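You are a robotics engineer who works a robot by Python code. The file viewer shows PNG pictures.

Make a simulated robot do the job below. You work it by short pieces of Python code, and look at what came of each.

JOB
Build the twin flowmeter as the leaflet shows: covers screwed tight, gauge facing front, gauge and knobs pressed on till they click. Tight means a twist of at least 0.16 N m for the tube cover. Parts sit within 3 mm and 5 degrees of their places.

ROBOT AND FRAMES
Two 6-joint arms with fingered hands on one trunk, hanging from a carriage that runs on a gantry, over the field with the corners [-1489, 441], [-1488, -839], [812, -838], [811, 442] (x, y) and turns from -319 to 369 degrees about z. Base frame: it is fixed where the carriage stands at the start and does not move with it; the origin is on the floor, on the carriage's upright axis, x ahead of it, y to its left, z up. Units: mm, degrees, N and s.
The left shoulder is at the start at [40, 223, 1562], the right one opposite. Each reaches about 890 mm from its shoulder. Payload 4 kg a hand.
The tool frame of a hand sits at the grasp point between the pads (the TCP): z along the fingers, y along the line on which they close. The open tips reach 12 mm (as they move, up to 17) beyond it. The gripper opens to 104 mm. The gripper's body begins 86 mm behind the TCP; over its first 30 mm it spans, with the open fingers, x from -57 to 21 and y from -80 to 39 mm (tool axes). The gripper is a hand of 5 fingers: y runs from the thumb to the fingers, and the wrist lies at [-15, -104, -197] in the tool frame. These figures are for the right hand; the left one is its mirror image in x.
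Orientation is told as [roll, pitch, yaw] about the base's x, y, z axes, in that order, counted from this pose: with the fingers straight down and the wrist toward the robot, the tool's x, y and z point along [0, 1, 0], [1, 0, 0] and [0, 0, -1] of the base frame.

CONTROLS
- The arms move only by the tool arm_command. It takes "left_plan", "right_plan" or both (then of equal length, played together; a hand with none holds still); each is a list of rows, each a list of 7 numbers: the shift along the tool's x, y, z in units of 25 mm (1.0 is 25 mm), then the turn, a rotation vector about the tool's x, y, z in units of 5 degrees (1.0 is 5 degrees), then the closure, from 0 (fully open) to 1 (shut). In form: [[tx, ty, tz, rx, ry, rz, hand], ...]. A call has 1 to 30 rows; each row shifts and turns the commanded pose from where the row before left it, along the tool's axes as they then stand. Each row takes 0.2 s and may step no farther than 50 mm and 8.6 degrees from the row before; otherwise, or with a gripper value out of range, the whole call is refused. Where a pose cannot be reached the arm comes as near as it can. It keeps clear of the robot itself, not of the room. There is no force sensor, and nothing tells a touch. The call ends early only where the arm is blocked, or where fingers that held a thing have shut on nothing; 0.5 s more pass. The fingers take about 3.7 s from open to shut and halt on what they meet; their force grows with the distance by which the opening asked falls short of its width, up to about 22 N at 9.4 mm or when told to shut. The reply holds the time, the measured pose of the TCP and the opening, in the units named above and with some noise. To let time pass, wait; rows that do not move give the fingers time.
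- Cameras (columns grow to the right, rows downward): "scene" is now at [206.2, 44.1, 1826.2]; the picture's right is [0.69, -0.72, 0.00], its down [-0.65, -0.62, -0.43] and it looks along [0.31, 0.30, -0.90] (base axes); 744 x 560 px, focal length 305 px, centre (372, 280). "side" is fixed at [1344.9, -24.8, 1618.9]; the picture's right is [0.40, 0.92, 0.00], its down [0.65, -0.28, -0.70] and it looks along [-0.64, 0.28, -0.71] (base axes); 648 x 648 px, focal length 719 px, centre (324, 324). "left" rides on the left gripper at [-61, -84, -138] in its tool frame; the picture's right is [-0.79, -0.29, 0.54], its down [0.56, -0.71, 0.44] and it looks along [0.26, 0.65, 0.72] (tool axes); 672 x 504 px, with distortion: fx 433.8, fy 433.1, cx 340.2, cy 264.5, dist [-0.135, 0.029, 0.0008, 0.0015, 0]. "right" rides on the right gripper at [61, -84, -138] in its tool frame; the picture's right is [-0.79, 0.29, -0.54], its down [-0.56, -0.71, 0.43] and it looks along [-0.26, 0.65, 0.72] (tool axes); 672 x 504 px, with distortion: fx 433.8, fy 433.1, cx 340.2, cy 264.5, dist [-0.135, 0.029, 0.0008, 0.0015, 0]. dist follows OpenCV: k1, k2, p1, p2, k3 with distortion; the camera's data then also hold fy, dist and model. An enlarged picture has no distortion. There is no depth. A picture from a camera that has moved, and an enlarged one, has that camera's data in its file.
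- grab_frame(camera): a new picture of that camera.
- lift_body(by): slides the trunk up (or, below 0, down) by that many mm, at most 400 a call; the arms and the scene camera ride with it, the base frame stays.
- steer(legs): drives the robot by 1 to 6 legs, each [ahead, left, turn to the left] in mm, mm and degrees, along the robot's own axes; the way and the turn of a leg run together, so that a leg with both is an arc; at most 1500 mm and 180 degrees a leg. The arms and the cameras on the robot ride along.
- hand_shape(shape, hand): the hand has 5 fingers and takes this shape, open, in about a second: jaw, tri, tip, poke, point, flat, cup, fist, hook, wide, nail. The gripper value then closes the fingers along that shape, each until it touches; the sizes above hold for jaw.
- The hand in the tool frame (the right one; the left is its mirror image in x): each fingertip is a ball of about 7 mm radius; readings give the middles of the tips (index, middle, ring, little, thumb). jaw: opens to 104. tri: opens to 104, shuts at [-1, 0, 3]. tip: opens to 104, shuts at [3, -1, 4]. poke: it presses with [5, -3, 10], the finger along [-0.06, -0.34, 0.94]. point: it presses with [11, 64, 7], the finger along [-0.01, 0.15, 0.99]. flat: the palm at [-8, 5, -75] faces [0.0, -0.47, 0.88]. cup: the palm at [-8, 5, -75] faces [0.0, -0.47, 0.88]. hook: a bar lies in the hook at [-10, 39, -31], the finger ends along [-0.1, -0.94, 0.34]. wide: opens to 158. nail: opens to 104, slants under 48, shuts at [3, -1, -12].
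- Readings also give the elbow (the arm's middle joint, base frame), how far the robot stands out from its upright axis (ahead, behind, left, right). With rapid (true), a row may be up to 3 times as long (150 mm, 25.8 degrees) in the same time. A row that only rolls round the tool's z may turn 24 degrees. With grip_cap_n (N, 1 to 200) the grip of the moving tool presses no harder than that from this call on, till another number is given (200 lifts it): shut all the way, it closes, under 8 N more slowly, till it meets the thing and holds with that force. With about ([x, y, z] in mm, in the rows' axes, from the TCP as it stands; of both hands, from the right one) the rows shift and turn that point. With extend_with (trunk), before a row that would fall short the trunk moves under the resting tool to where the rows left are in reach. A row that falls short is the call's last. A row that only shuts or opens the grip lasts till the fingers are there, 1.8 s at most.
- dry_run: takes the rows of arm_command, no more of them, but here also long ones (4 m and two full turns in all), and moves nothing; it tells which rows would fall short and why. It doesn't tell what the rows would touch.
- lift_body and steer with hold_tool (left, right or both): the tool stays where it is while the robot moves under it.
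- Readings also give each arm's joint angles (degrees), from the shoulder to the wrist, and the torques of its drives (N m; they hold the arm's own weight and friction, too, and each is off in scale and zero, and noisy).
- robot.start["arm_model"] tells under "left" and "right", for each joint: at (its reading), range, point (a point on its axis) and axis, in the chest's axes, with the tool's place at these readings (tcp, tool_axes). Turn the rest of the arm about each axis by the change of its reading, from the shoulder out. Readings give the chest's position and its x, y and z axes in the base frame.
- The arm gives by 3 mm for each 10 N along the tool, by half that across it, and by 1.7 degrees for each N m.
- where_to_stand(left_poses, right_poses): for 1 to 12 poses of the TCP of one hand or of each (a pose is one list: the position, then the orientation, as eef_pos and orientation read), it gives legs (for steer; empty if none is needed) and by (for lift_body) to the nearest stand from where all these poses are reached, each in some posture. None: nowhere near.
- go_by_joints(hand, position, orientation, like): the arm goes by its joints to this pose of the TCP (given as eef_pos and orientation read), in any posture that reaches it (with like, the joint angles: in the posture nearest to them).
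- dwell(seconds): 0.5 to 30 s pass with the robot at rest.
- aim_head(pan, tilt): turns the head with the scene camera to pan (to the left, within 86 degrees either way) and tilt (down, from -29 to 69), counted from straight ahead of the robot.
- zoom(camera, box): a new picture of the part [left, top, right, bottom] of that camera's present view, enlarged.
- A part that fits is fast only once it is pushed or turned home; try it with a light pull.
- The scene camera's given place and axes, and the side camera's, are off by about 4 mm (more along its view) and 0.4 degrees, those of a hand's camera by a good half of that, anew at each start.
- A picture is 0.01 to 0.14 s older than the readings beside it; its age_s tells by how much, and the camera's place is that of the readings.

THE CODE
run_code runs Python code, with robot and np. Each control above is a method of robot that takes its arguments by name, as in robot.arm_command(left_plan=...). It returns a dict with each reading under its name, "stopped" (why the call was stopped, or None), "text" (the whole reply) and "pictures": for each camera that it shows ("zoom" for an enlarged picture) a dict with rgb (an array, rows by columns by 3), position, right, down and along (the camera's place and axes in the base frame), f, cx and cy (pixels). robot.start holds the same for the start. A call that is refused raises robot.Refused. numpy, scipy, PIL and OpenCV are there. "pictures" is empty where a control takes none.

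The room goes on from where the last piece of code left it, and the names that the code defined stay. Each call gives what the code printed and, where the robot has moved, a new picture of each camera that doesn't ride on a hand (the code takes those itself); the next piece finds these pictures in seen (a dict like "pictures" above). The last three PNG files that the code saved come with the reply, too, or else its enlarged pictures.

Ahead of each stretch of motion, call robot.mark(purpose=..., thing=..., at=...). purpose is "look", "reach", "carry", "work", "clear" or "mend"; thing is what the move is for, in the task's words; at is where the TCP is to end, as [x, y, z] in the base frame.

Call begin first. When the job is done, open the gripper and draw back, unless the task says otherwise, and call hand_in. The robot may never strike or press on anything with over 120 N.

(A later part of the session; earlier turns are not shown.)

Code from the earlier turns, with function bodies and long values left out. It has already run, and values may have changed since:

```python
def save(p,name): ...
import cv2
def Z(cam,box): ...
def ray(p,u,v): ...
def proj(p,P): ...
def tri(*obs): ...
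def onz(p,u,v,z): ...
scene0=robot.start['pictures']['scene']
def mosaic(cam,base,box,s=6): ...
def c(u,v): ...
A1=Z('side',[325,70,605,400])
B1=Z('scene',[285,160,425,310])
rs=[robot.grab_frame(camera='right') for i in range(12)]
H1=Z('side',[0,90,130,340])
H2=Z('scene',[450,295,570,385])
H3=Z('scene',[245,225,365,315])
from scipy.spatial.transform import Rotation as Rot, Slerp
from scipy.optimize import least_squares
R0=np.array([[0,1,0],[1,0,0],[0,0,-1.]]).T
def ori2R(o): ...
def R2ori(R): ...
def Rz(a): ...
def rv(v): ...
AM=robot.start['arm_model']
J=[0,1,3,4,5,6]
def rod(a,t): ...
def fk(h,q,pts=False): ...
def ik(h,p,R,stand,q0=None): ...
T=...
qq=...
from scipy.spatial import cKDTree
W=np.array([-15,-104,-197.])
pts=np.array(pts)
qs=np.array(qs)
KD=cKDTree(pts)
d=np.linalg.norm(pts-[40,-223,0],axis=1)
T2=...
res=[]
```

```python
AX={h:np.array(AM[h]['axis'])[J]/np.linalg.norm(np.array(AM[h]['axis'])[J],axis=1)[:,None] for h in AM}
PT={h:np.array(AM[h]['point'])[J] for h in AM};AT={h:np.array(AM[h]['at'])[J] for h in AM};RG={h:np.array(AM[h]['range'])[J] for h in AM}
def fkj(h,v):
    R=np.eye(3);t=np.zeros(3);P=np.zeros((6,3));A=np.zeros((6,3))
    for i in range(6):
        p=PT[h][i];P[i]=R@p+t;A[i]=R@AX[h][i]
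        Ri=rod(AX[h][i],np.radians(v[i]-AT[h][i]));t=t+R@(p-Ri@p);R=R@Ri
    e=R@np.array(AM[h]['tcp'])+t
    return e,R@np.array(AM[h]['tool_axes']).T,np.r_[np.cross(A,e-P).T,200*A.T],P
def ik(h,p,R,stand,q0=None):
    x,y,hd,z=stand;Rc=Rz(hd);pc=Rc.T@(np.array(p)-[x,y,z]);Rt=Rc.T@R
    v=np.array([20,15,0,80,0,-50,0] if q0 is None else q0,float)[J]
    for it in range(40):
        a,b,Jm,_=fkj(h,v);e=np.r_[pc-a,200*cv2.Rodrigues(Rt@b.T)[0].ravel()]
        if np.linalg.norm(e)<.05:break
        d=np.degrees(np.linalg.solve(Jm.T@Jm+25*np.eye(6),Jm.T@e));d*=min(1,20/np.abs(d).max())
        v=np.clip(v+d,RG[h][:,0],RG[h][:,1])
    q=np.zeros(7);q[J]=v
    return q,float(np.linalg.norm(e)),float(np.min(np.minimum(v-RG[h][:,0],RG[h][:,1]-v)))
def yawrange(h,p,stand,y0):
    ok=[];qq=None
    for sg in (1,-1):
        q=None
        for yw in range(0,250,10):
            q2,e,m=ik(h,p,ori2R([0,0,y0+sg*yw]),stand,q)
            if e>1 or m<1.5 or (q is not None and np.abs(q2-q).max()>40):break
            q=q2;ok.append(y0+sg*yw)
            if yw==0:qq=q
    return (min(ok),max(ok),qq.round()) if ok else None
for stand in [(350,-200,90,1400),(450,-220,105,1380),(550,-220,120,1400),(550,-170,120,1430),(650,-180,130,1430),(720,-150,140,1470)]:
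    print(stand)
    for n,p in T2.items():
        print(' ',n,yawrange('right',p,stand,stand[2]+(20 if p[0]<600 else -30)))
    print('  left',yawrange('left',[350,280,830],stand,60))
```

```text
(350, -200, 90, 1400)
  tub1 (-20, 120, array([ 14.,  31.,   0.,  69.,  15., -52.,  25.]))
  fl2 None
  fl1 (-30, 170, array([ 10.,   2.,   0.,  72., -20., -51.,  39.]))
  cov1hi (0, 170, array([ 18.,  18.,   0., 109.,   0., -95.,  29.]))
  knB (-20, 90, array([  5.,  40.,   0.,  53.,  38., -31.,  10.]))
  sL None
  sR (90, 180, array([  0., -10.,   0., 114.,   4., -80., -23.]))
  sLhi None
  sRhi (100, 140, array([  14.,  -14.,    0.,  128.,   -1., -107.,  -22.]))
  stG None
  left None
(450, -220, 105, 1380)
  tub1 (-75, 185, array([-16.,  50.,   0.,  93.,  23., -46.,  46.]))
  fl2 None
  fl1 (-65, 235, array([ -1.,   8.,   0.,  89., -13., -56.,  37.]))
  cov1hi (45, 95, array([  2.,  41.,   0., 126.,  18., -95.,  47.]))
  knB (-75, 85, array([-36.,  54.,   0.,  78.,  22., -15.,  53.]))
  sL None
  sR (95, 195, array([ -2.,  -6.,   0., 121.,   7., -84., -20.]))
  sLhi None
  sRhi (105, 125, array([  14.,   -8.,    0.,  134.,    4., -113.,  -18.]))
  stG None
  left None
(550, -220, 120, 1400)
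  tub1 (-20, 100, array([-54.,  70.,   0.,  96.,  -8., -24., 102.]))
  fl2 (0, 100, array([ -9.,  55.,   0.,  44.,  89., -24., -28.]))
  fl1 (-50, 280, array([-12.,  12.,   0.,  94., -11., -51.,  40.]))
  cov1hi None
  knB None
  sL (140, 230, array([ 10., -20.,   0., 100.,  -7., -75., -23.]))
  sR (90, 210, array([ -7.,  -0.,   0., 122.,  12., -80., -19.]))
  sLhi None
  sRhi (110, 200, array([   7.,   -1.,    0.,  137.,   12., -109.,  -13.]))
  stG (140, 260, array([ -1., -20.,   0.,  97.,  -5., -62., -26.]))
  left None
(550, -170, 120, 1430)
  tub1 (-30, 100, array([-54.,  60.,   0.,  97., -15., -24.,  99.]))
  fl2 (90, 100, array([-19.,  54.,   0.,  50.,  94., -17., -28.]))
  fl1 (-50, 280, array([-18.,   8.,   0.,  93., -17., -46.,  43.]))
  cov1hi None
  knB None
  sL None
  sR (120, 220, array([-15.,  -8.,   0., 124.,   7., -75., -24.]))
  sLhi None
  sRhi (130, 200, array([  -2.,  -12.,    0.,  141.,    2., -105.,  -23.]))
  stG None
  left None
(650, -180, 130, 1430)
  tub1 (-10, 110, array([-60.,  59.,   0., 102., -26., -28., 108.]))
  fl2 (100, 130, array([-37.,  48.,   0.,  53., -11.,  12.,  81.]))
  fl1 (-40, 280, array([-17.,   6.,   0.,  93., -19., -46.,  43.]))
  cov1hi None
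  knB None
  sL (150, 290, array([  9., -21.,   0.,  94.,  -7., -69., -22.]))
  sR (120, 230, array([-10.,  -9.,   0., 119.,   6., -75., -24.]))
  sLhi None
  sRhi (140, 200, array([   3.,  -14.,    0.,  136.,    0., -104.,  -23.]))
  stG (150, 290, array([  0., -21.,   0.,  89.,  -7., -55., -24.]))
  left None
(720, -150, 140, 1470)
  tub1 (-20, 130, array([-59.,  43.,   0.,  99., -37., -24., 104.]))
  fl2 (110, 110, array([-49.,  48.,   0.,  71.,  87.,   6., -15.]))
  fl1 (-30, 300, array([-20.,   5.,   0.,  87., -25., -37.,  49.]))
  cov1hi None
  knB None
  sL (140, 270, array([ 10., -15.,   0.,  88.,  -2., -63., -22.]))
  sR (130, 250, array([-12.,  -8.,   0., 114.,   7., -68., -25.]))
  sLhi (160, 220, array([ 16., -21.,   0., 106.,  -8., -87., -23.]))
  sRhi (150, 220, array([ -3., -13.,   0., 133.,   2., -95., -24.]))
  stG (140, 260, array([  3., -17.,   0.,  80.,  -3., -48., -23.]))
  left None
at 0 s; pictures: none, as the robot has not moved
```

```python
T3={'tub2':([978,332,895],70),'tub2hi':([978,332,1000],70),'tub1':([918,330,895],70),'fl1':([690,330,820],60),'cov1hi':([757,328,1000],90),'knG':([959,226,812],60),'sL':([397,293,945],120),'sR':([541,261,945],110),'sLhi':([397,293,1085],120),'sRhi':([541,261,1085],110),'sM':([469,277,890],100),'stG':([420,244,865],110)}
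for stand in [(300,-200,90,1420),(380,-220,100,1420),(420,-220,105,1420),(400,-250,105,1400),(450,-240,110,1420)]:
    print(stand)
    for n,(p,y0) in T3.items():
        print(' ',n,yawrange('right',p,stand,y0))
print(robot.where_to_stand(right_poses=[[978,332,895,0,0,80],[541,261,945,0,0,110]])['text'])
```

```text
(300, -200, 90, 1420)
  tub2 None
  tub2hi (-10, 100, array([ 25.,  45.,   0.,  59.,  41., -55.,  -2.]))
  tub1 (0, 100, array([ 21.,  35.,   0.,  53.,  33., -44.,  -0.]))
  fl1 (-20, 150, array([ 11.,   8.,   0.,  66., -14., -45.,  38.]))
  cov1hi (-40, 190, array([  9.,  34.,   0.,  97.,  32., -68.,   4.]))
  knG (-10, 80, array([ 10.,  36.,   0.,  48.,  35., -29.,   8.]))
  sL None
  sR (-30, 190, array([ -1.,   1.,   0., 112.,  14., -75., -19.]))
  sLhi None
  sRhi (60, 170, array([   9.,    2.,    0.,  128.,   14., -101.,  -12.]))
  sM (80, 220, array([ -0., -14.,   0.,  98.,  -6., -61., -14.]))
  stG (110, 230, array([ -5., -20.,   0.,  98.,  -4., -58., -27.]))
(380, -220, 100, 1420)
  tub2 (-20, 110, array([  5.,  45.,   0.,  62.,  37., -39.,  15.]))
  tub2hi (-40, 130, array([ -7.,  61.,   0.,  82.,  43., -46.,  32.]))
  tub1 (-30, 130, array([ -0.,  41.,   0.,  74.,  26., -44.,  28.]))
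  fl1 (-30, 180, array([  5.,   8.,   0.,  73., -20., -50.,  50.]))
  cov1hi (-10, 190, array([ -4.,  40.,   0., 107.,  27., -65.,  23.]))
  knG (-40, 120, array([-13.,  40.,   0.,  67.,  16., -29.,  46.]))
  sL None
  sR (-20, 200, array([ -5.,  -2.,   0., 114.,   4., -73., -11.]))
  sLhi None
  sRhi (80, 180, array([   7.,   -3.,    0.,  130.,    3., -101.,   -9.]))
  sM (80, 230, array([ -2., -17.,   0.,  97., -15., -58.,  -2.]))
  stG None
(420, -220, 105, 1420)
  tub2 (-30, 130, array([-10.,  50.,   0.,  73.,  32., -36.,  35.]))
  tub2hi (-60, 70, array([-43.,  84.,   0.,  90.,  30., -25.,  80.]))
  tub1 (-50, 150, array([-12.,  45.,   0.,  82.,  21., -42.,  44.]))
  fl1 (-40, 200, array([  1.,   8.,   0.,  77., -23., -53.,  56.]))
  cov1hi (0, 200, array([-12.,  44.,   0., 113.,  23., -64.,  35.]))
  knG (-60, 140, array([-24.,  41.,   0.,  74.,   5., -29.,  65.]))
  sL None
  sR (-10, 200, array([ -7.,  -5.,   0., 116.,  -0., -72.,  -7.]))
  sLhi None
  sRhi (90, 190, array([   5.,   -7.,    0.,  132.,   -3., -100.,   -8.]))
  sM (90, 230, array([ -3., -18.,   0.,  97., -20., -57.,   3.]))
  stG None
(400, -250, 105, 1400)
  tub2 (-20, 110, array([ -2.,  50.,   0.,  67.,  37., -39.,  26.]))
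  tub2hi (-40, 140, array([-20.,  72.,   0.,  85.,  46., -39.,  47.]))
  tub1 (-30, 140, array([ -5.,  47.,   0.,  77.,  27., -44.,  37.]))
  fl1 (-30, 180, array([  5.,  11.,   0.,  75., -18., -55.,  54.]))
  cov1hi (0, 200, array([ -7.,  47.,   0., 109.,  28., -64.,  32.]))
  knG (-50, 130, array([-20.,  44.,   0.,  72.,  13., -31.,  58.]))
  sL (120, 210, array([ 10., -19.,   0.,  99.,  -8., -73., -18.]))
  sR (-10, 200, array([ -2.,   2.,   0., 115.,   4., -75.,  -4.]))
  sLhi None
  sRhi (20, 190, array([  10.,    2.,    0.,  130.,    5., -103.,   -2.]))
  sM (-30, 220, array([  1., -13.,   0.,  98., -16., -62.,   4.]))
  stG (110, 240, array([ -2., -19.,   0.,  96., -15., -57.,  -8.]))
(450, -240, 110, 1420)
  tub2 (-40, 140, array([-18.,  53.,   0.,  76.,  28., -34.,  48.]))
  tub2hi None
  tub1 (-50, 160, array([-17.,  48.,   0.,  84.,  18., -42.,  54.]))
  fl1 (-40, 200, array([  1.,  10.,   0.,  76., -23., -55.,  61.]))
  cov1hi (10, 210, array([-15.,  48.,   0., 113.,  21., -62.,  43.]))
  knG (-70, 150, array([-28.,  42.,   0.,  76.,   0., -30.,  76.]))
  sL (120, 230, array([  8., -21.,   0.,  97., -13., -68., -13.]))
  sR (-10, 210, array([ -6.,  -3.,   0., 114.,  -2., -71.,  -1.]))
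  sLhi None
  sRhi (80, 190, array([  6.,  -5.,   0., 131.,  -4., -99.,  -3.]))
  sM (60, 240, array([ -1., -16.,   0.,  95., -22., -57.,  10.]))
  stG (110, 290, array([ -3., -21.,   0.,  92., -21., -52.,  -1.]))
legs: [[525.0, 375.0, 0.0]]
by: -200.0
at 0 s; pictures: scene, side
```

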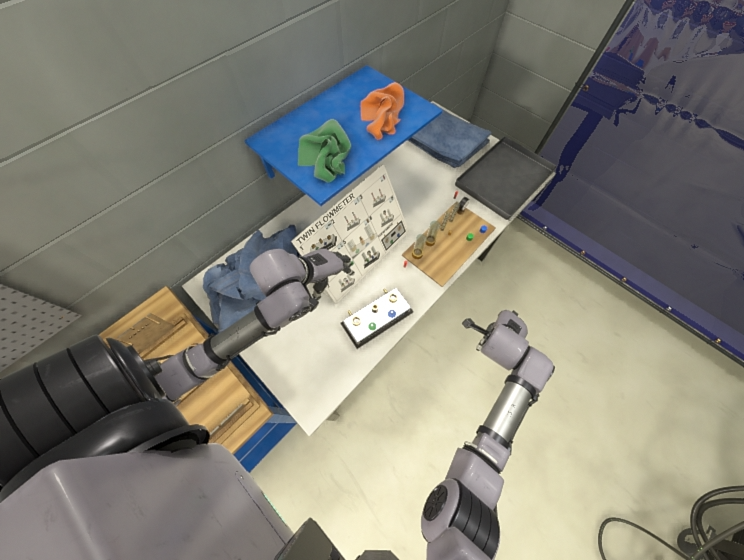

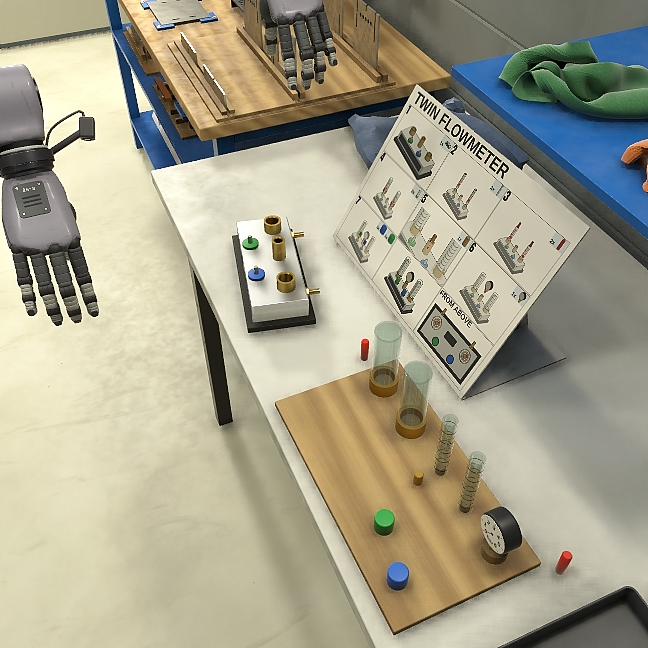

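```python
left0=robot.grab_frame(camera='left')['pictures']['left'];right0=robot.grab_frame(camera='right')['pictures']['right']
LB=Z('left',[420,200,660,460]);LP=Z('left',[280,40,500,240]);RP=Z('right',[0,0,250,190])
stand=(370,-270,105,1400)
for n,(p,y0) in T3.items(): print(' ',n,yawrange('right',p,stand,y0))
robot.mark(purpose='look',thing='parts and flowmeter body',at=[601,-41,1017])
r=robot.aim_head(pan=-50,tilt=55);print(r['text'])
save(LB,'a.png');save(LP,'b.png');save(RP,'c.png')
```

```text
tub2 (0, 90, array([ 10.,  49.,   0.,  53.,  43., -39.,  11.]))
  tub2hi (-30, 120, array([ -5.,  65.,   0.,  74.,  50., -45.,  29.]))
  tub1 (-20, 120, array([  2.,  47.,   0.,  68.,  32., -43.,  27.]))
  fl1 (-20, 170, array([  8.,  15.,   0.,  70., -14., -53.,  52.]))
  cov1hi (-10, 200, array([ -4.,  50.,   0., 103.,  33., -61.,  28.]))
  knG (-30, 110, array([-13.,  44.,   0.,  64.,  21., -29.,  47.]))
  sL (90, 220, array([ 12., -12.,   0.,  98.,  -3., -74., -17.]))
  sR (-10, 200, array([ -1.,   9.,   0., 113.,  11., -74.,  -1.]))
  sLhi (110, 170, array([ 22., -16.,   0., 112.,  -7., -98., -17.]))
  sRhi (20, 190, array([ 10.,  14.,   0., 128.,  15., -99.,   5.]))
  sM (-40, 230, array([  3.,  -7.,   0.,  97., -10., -63.,   5.]))
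  stG (70, 280, array([  0., -13.,   0.,  96.,  -9., -59.,  -7.]))
clock: 2.1
left_eef_pos: [368.7, 334.3, 1127.3]
left_orientation: [-0.1, 0.0, 0.1]
left_gripper_width: 103.6
left_shape: jaw
left_fingertips: [[-11.3, 58.0, 2.9], [10.2, 58.9, 3.7], [30.7, 59.4, 0.0], [55.6, 55.4, -18.2], [0.0, -59.6, 1.8]]
left_joint angles: [-21.2, 23.4, 0.0, 129.9, 12.9, -70.0, 15.8]
left_joint torques: [3.61, 6.14, -0.32, 6.7, -0.94, 0.88, 0.06]
left_elbow: [-45.1, 359.5, 1255.8]
right_eef_pos: [601.4, -40.8, 1017.2]
right_orientation: [-0.4, 0.0, -0.5]
right_gripper_width: 103.5
right_shape: jaw
right_fingertips: [[10.9, 57.9, 2.6], [-10.3, 58.9, 4.2], [-31.4, 59.2, -0.1], [-55.1, 53.6, -18.6], [-0.8, -58.9, 1.8]]
right_joint angles: [22.8, -12.2, 0.0, 63.9, 163.9, 50.5, -172.5]
right_joint torques: [11.28, -5.27, -2.98, 7.69, 0.79, -0.97, -0.01]
right_elbow: [197.3, -147.8, 1264.2]
trunk travel left (down, up): [-735.0, 65.0]
robot x, y, heading: [2.6, -0.6, -0.0]
stands out: [678.0, 114.0, 429.0, 289.0]
chest position: [-0.3, -0.4, 1562.1]
chest axes: [[1.0, 0.0, 0.0], [0.0, 1.0, 0.0], [0.0, 0.0, 1.0]]
head pan, tilt: [-50.1, 55.0]
at 2 s; pictures: scene, side, a.png, b.png, c.png
```

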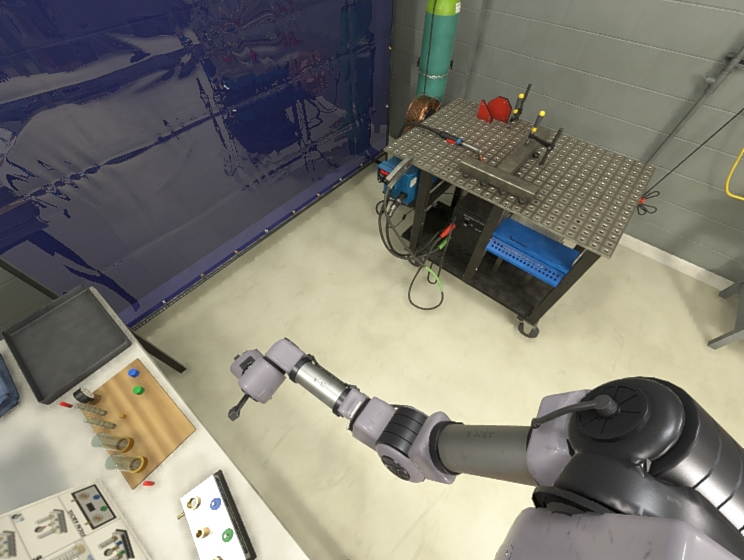

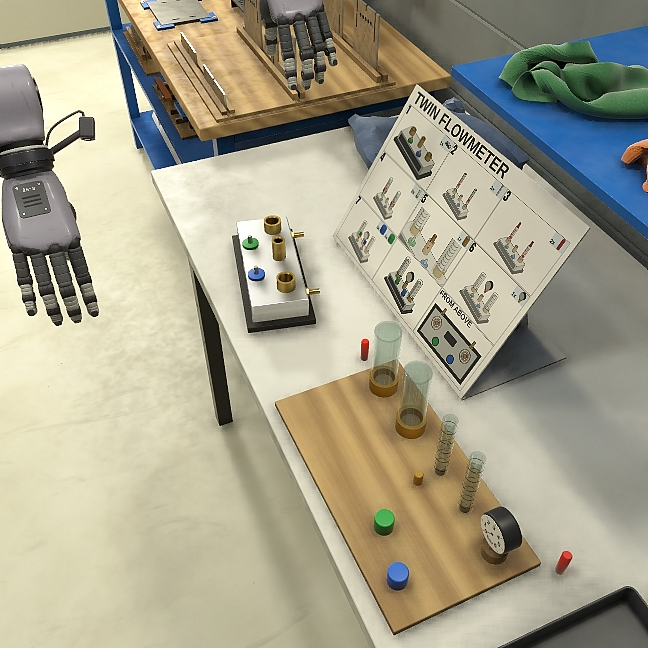

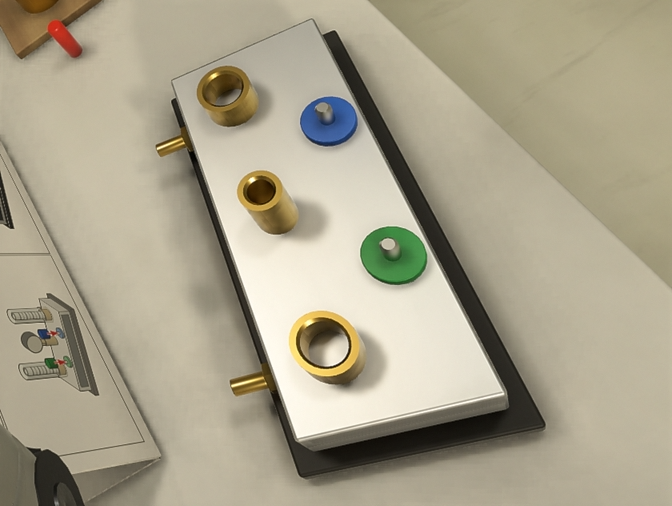

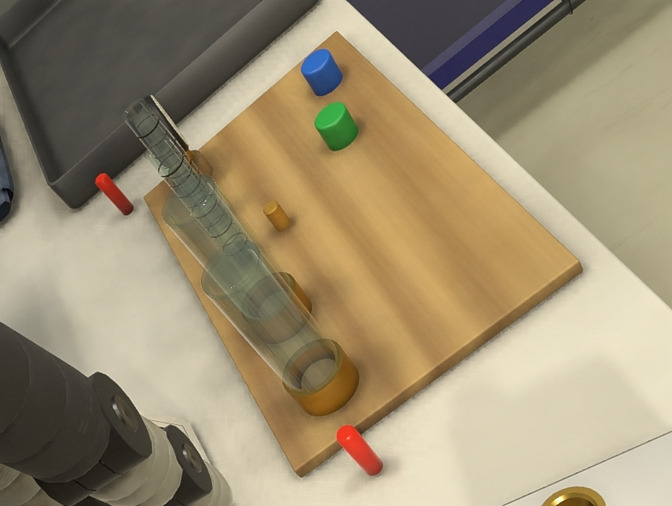

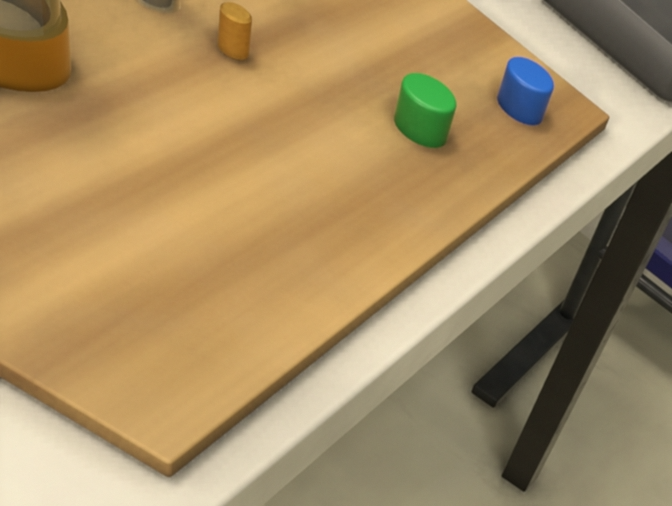

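```python
scene1=seen['scene'];print(onz(scene1,385,152,850),onz(scene1,612,255,850),onz(scene1,260,245,0))
C1=mosaic('scene',scene1,[50,350,265,560])
stand=(385,-260,105,1400)
ph=np.array([950,300,1000.]);yw=78
q,e,m=ik('right',ph,ori2R([0,0,yw]),stand);print(q,e,m)
pc=Rz(-105)@(ph-[385,-260,1400])+[0,0,1562];print(pc)
robot.mark(purpose='reach',thing='first flow tube',at=pc.round().tolist())
r=robot.go_by_joints(hand='right',position=pc.tolist(),orientation=[0,0,yw-105],like=q.tolist())
def show(r,h='right'):
    print('t',r['clock'],'stopped',r['stopped'],'pos',r[h+'_eef_pos'],'ori',r[h+'_orientation'],'w',r[h+'_gripper_width'])
    print('  q',r[h+'_joint angles'],'tau',r[h+'_joint torques'],'chest',r['chest position'],r['robot x, y, heading'])
    print('  tips',np.array(r[h+'_fingertips']).tolist())
show(r)
r=robot.hand_shape(shape='tri',hand='right');show(r)
save(C1,'a.png')
```

```text
[ 1159.  -1306.7   850. ] [  -36.  -1333.1   850. ] [1941.5 -733.6    0. ]
[-50.65  94.14   0.    89.89  47.87 -11.56  67.02] 47.0971201700602 15.352793290358406
[ 394.69 -690.69 1162.  ]
t 8.7 stopped None pos [397.4, -692.5, 1160.7] ori [0.2, -0.2, -26.8] w 103.6
  q [-44.6, 90.5, 0.0, 68.2, -62.0, 12.5, 170.9] tau [4.43, 15.57, -2.1, -1.38, 0.7, -0.82, 0.01] chest [-0.1, -0.5, 1562.5] [2.6, -0.6, -0.0]
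  tips [[10.9, 57.9, 2.6], [-10.3, 58.9, 4.2], [-31.4, 59.2, -0.1], [-55.1, 53.6, -18.6], [-0.8, -58.9, 1.8]]
t 9.6 stopped None pos [397.0, -692.3, 1160.5] ori [0.2, -0.2, -26.8] w 103.8
  q [-44.6, 90.5, 0.0, 68.2, -62.0, 12.6, 170.9] tau [5.31, 14.91, -2.49, -1.4, 0.68, -0.93, 0.02] chest [-0.3, -0.4, 1562.5] [2.6, -0.6, -0.0]
  tips [[10.9, 57.9, 2.6], [-10.3, 58.9, 4.2], [-25.8, -7.0, -50.9], [-41.7, -9.9, -57.0], [-0.8, -58.9, 1.8]]
at 10 s; pictures: scene, side, a.png
```

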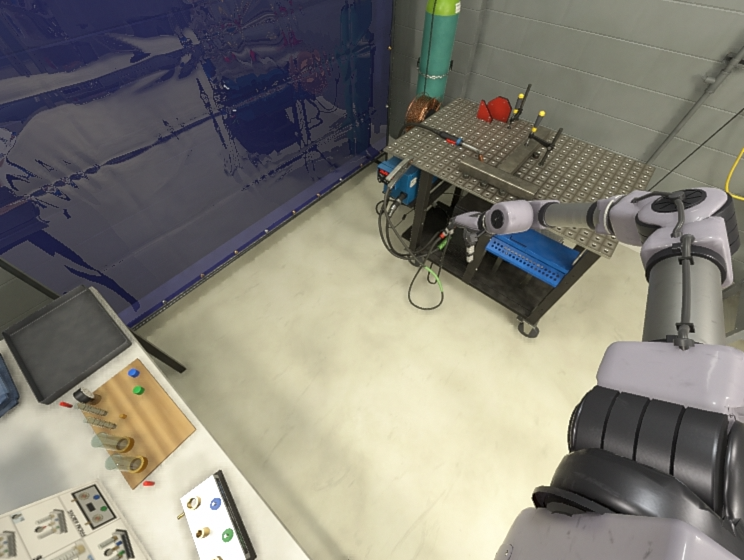

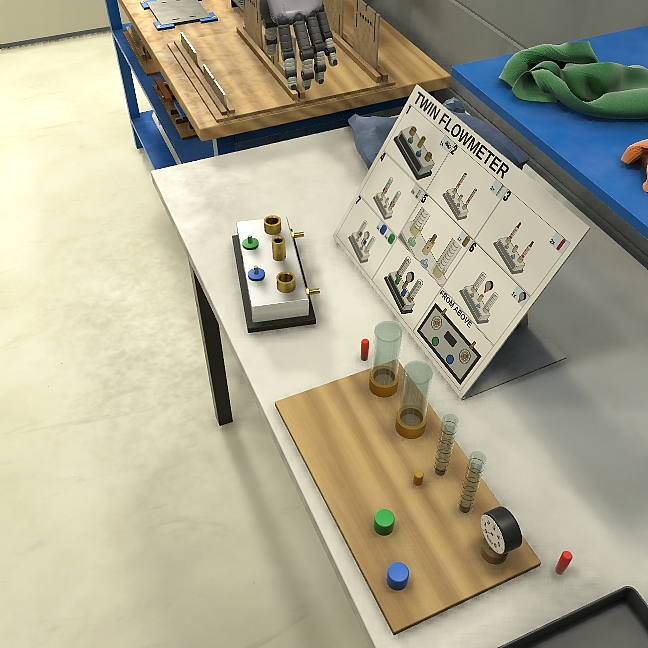

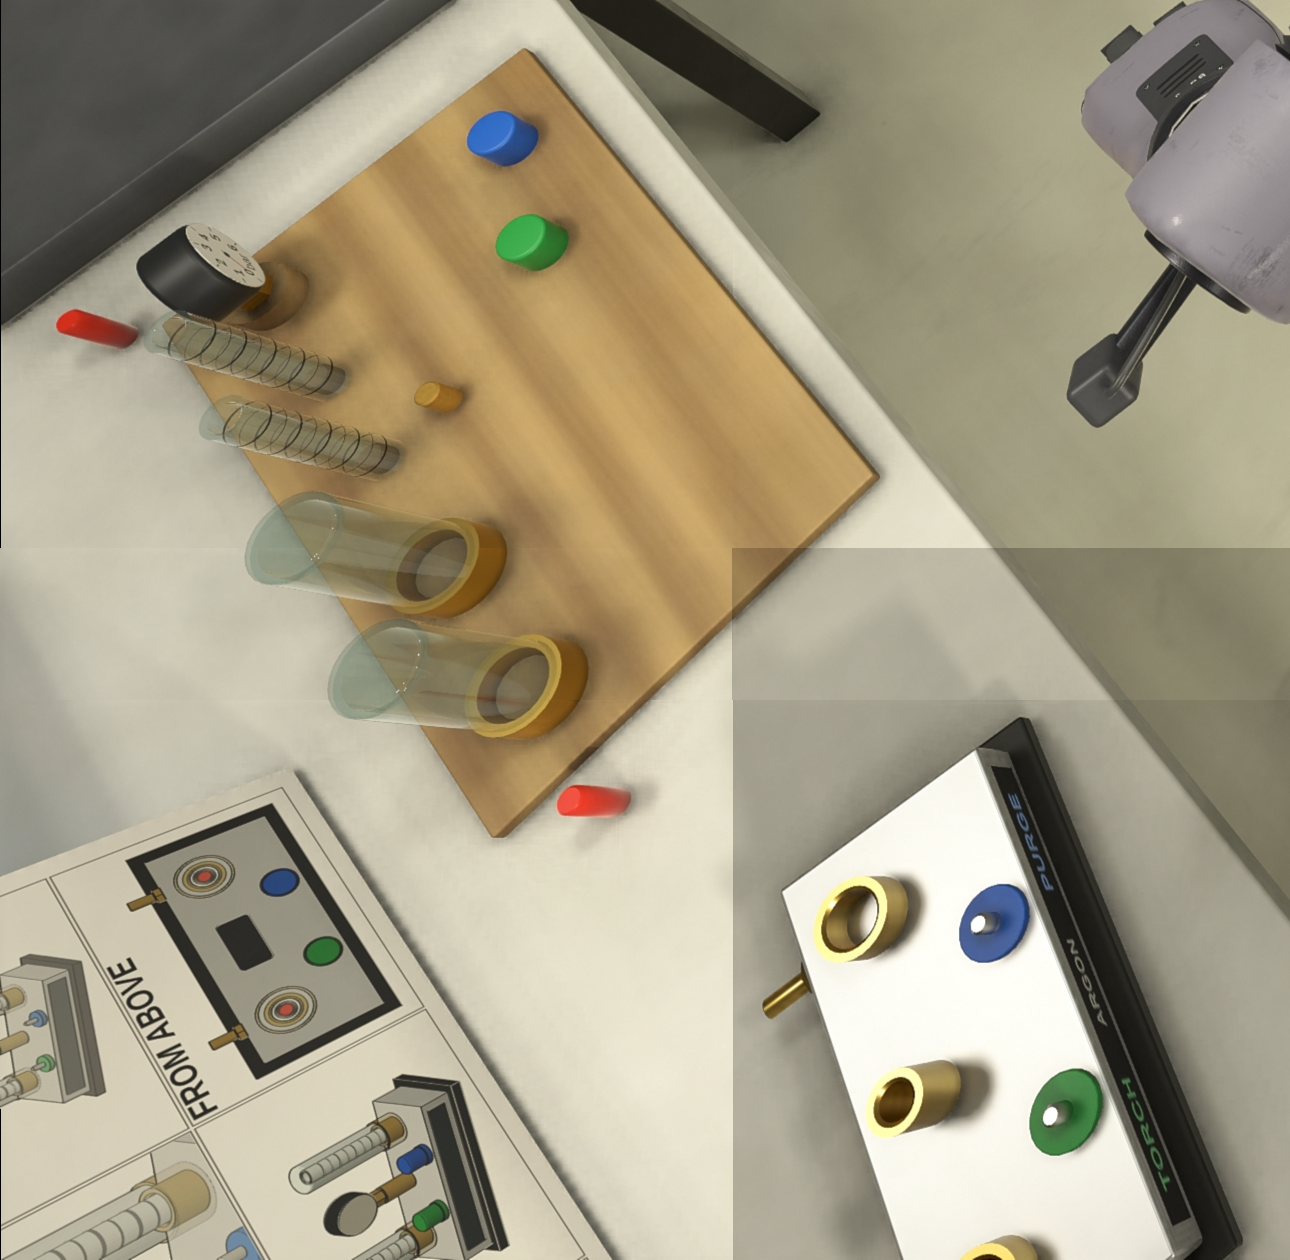

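```python
def cond(h,q): return np.linalg.svd(fkj(h,np.array(q,float)[J])[2])[1][-1]
for stand,names in [((600,-230,90,1420),['tub2','tub2hi','tub1','knG']),((260,-230,90,1420),['fl1','cov1hi','sL','sR','sLhi','sRhi','sM','stG'])]:
    for n in names:
        o=yawrange('right',T3[n][0],stand,100);print(stand[0],n,o,None if o is None else round(cond('right',o[2])))
ph=np.array([975,300,1000.]);yw=95
q,e,m=ik('right',ph,ori2R([0,0,yw]),(600,-230,90,1420));print(q,e,m,cond('right',q))
pc=Rz(-90)@(ph-[600,-230,1420])+[0,0,1562];print(pc)
```

```text
600 tub2 (-30, 160, array([ 15.,  17.,   0.,  78.,  26., -58., -16.])) 91
600 tub2hi (-60, 200, array([ 16.,  21.,   0.,  95.,  27., -74.,  -8.])) 98
600 tub1 (-30, 180, array([ 14.,   9.,   0.,  82.,  17., -60., -13.])) 97
600 knG (-60, 200, array([ -2.,  16.,   0.,  85.,  25., -47., -16.])) 80
260 fl1 (0, 120, array([ 22.,  19.,   0.,  55.,  37., -44., -31.])) 61
260 cov1hi (-40, 160, array([ 18.,  36.,   0.,  83.,  45., -66., -16.])) 87
260 sL (100, 210, array([  8., -20.,   0.,  96., -12., -68., -13.])) 97
260 sR (-30, 190, array([  2.,   6.,   0., 106.,  11., -72.,  -8.])) 95
260 sLhi None None
260 sRhi (0, 170, array([ 12.,   8.,   0., 122.,  13., -97.,  -3.])) 68
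260 sM (-60, 250, array([  4.,  -7.,   0.,  94.,   0., -62., -12.])) 97
260 stG (70, 270, array([ -1., -15.,   0.,  93.,  -7., -56., -13.])) 91
[  9.8   21.8    0.   102.55  23.15 -74.41  -0.04] 0.014801909736353282 40.591198701576715 92.21915753792833
[ 530. -375. 1142.]
at 10 s; pictures: none, as the robot has not moved
```

```python
assert e<1
robot.mark(purpose='mend',thing='arm posture for the first flow tube',at=pc.tolist())
r=robot.go_by_joints(hand='right',position=pc.tolist(),orientation=[0,0,5],like=q.tolist());show(r)
assert abs(r['right_joint angles'][6])<40
robot.mark(purpose='reach',thing='first flow tube',at=[975,300,1142])
r=robot.steer(legs=[[290.6,-651.9,90]]);show(r)
```

```text
t 13.3 stopped None pos [529.7, -375.5, 1141.0] ori [-0.1, -0.1, 5.0] w 103.8
  q [9.9, 21.7, 0.0, 102.5, 23.1, -74.3, 0.0] tau [8.19, 6.46, -2.48, 7.23, -0.66, 0.95, 0.09] chest [-0.3, -0.4, 1561.8] [2.6, -0.6, -0.0]
  tips [[10.9, 57.9, 2.6], [-10.3, 58.9, 4.2], [-26.0, -6.4, -55.3], [-42.0, -10.5, -61.8], [0.4, -59.7, 2.0]]
t 17.7 stopped None pos [978.7, 296.4, 1142.3] ori [0.1, 0.0, 94.4] w 103.8
  q [9.7, 21.8, 0.0, 102.6, 23.1, -74.3, 0.1] tau [7.96, 7.99, -2.16, 7.99, -0.54, 0.97, 0.1] chest [600.5, -231.2, 1562.2] [597.2, -232.6, 89.5]
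  tips [[10.9, 57.9, 2.6], [-10.3, 58.9, 4.2], [-26.0, -6.4, -55.3], [-42.0, -10.5, -61.8], [0.4, -59.7, 2.0]]
at 18 s; pictures: scene, side
```

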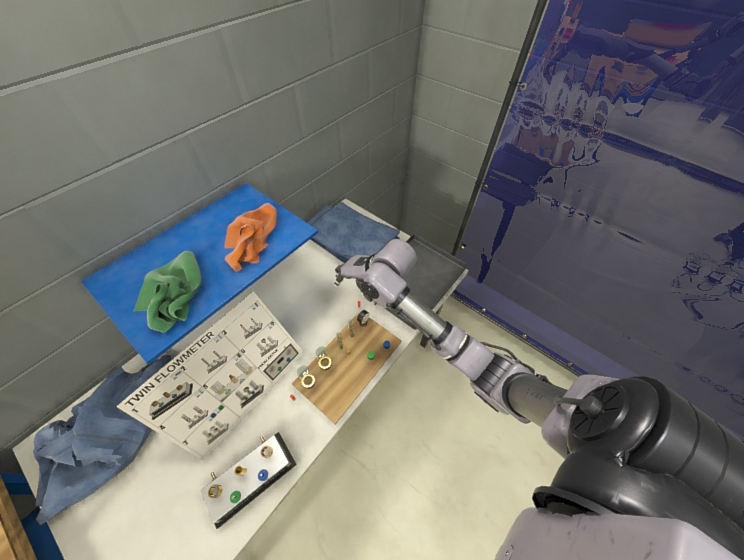

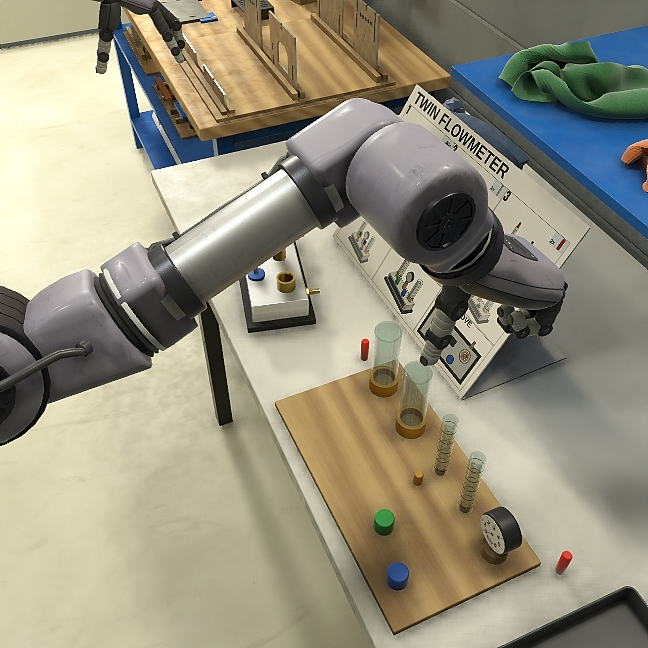

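```python
def G(cam): return robot.grab_frame(camera=cam)['pictures'][cam]
def pose(r,h='right'): return np.array(r[h+'_eef_pos'],float),ori2R(r[h+'_orientation'])
def snap(r,sbox=None):
    d={'r':r,'pose':pose(r)}
    d['right']=G('right');d['scene']=G('scene')
    b=dict(d['right']);b['dist']=None;b.pop('fy')
    d['RM']=mosaic('right',b,[0,0,672,504],2.5)
    if sbox:d['CM']=mosaic('scene',d['scene'],sbox)
    return d
S2=snap(r,[195,290,410,535])
robot.mark(purpose='reach',thing='first flow tube',at=[978,297,1000])
r=robot.lift_body(by=-142);show(r)
S3=snap(r,[170,260,420,535])
save(S2['RM'],'a.png');save(S3['RM'],'b.png');save(S3['CM'],'c.png')
```

```text
t 20.0 stopped None pos [979.6, 297.1, 1001.6] ori [0.1, 0.0, 94.4] w 103.8
  q [9.8, 21.8, 0.0, 102.7, 23.1, -74.4, 0.2] tau [8.62, 6.52, -2.58, 6.95, -0.63, 1.06, 0.04] chest [600.3, -231.5, 1420.1] [597.5, -232.5, 89.5]
  tips [[10.9, 57.9, 2.6], [-10.3, 58.9, 4.2], [-26.0, -6.4, -55.3], [-42.0, -10.5, -61.8], [0.4, -59.7, 2.0]]
at 20 s; pictures: scene, side, a.png, b.png, c.png
```

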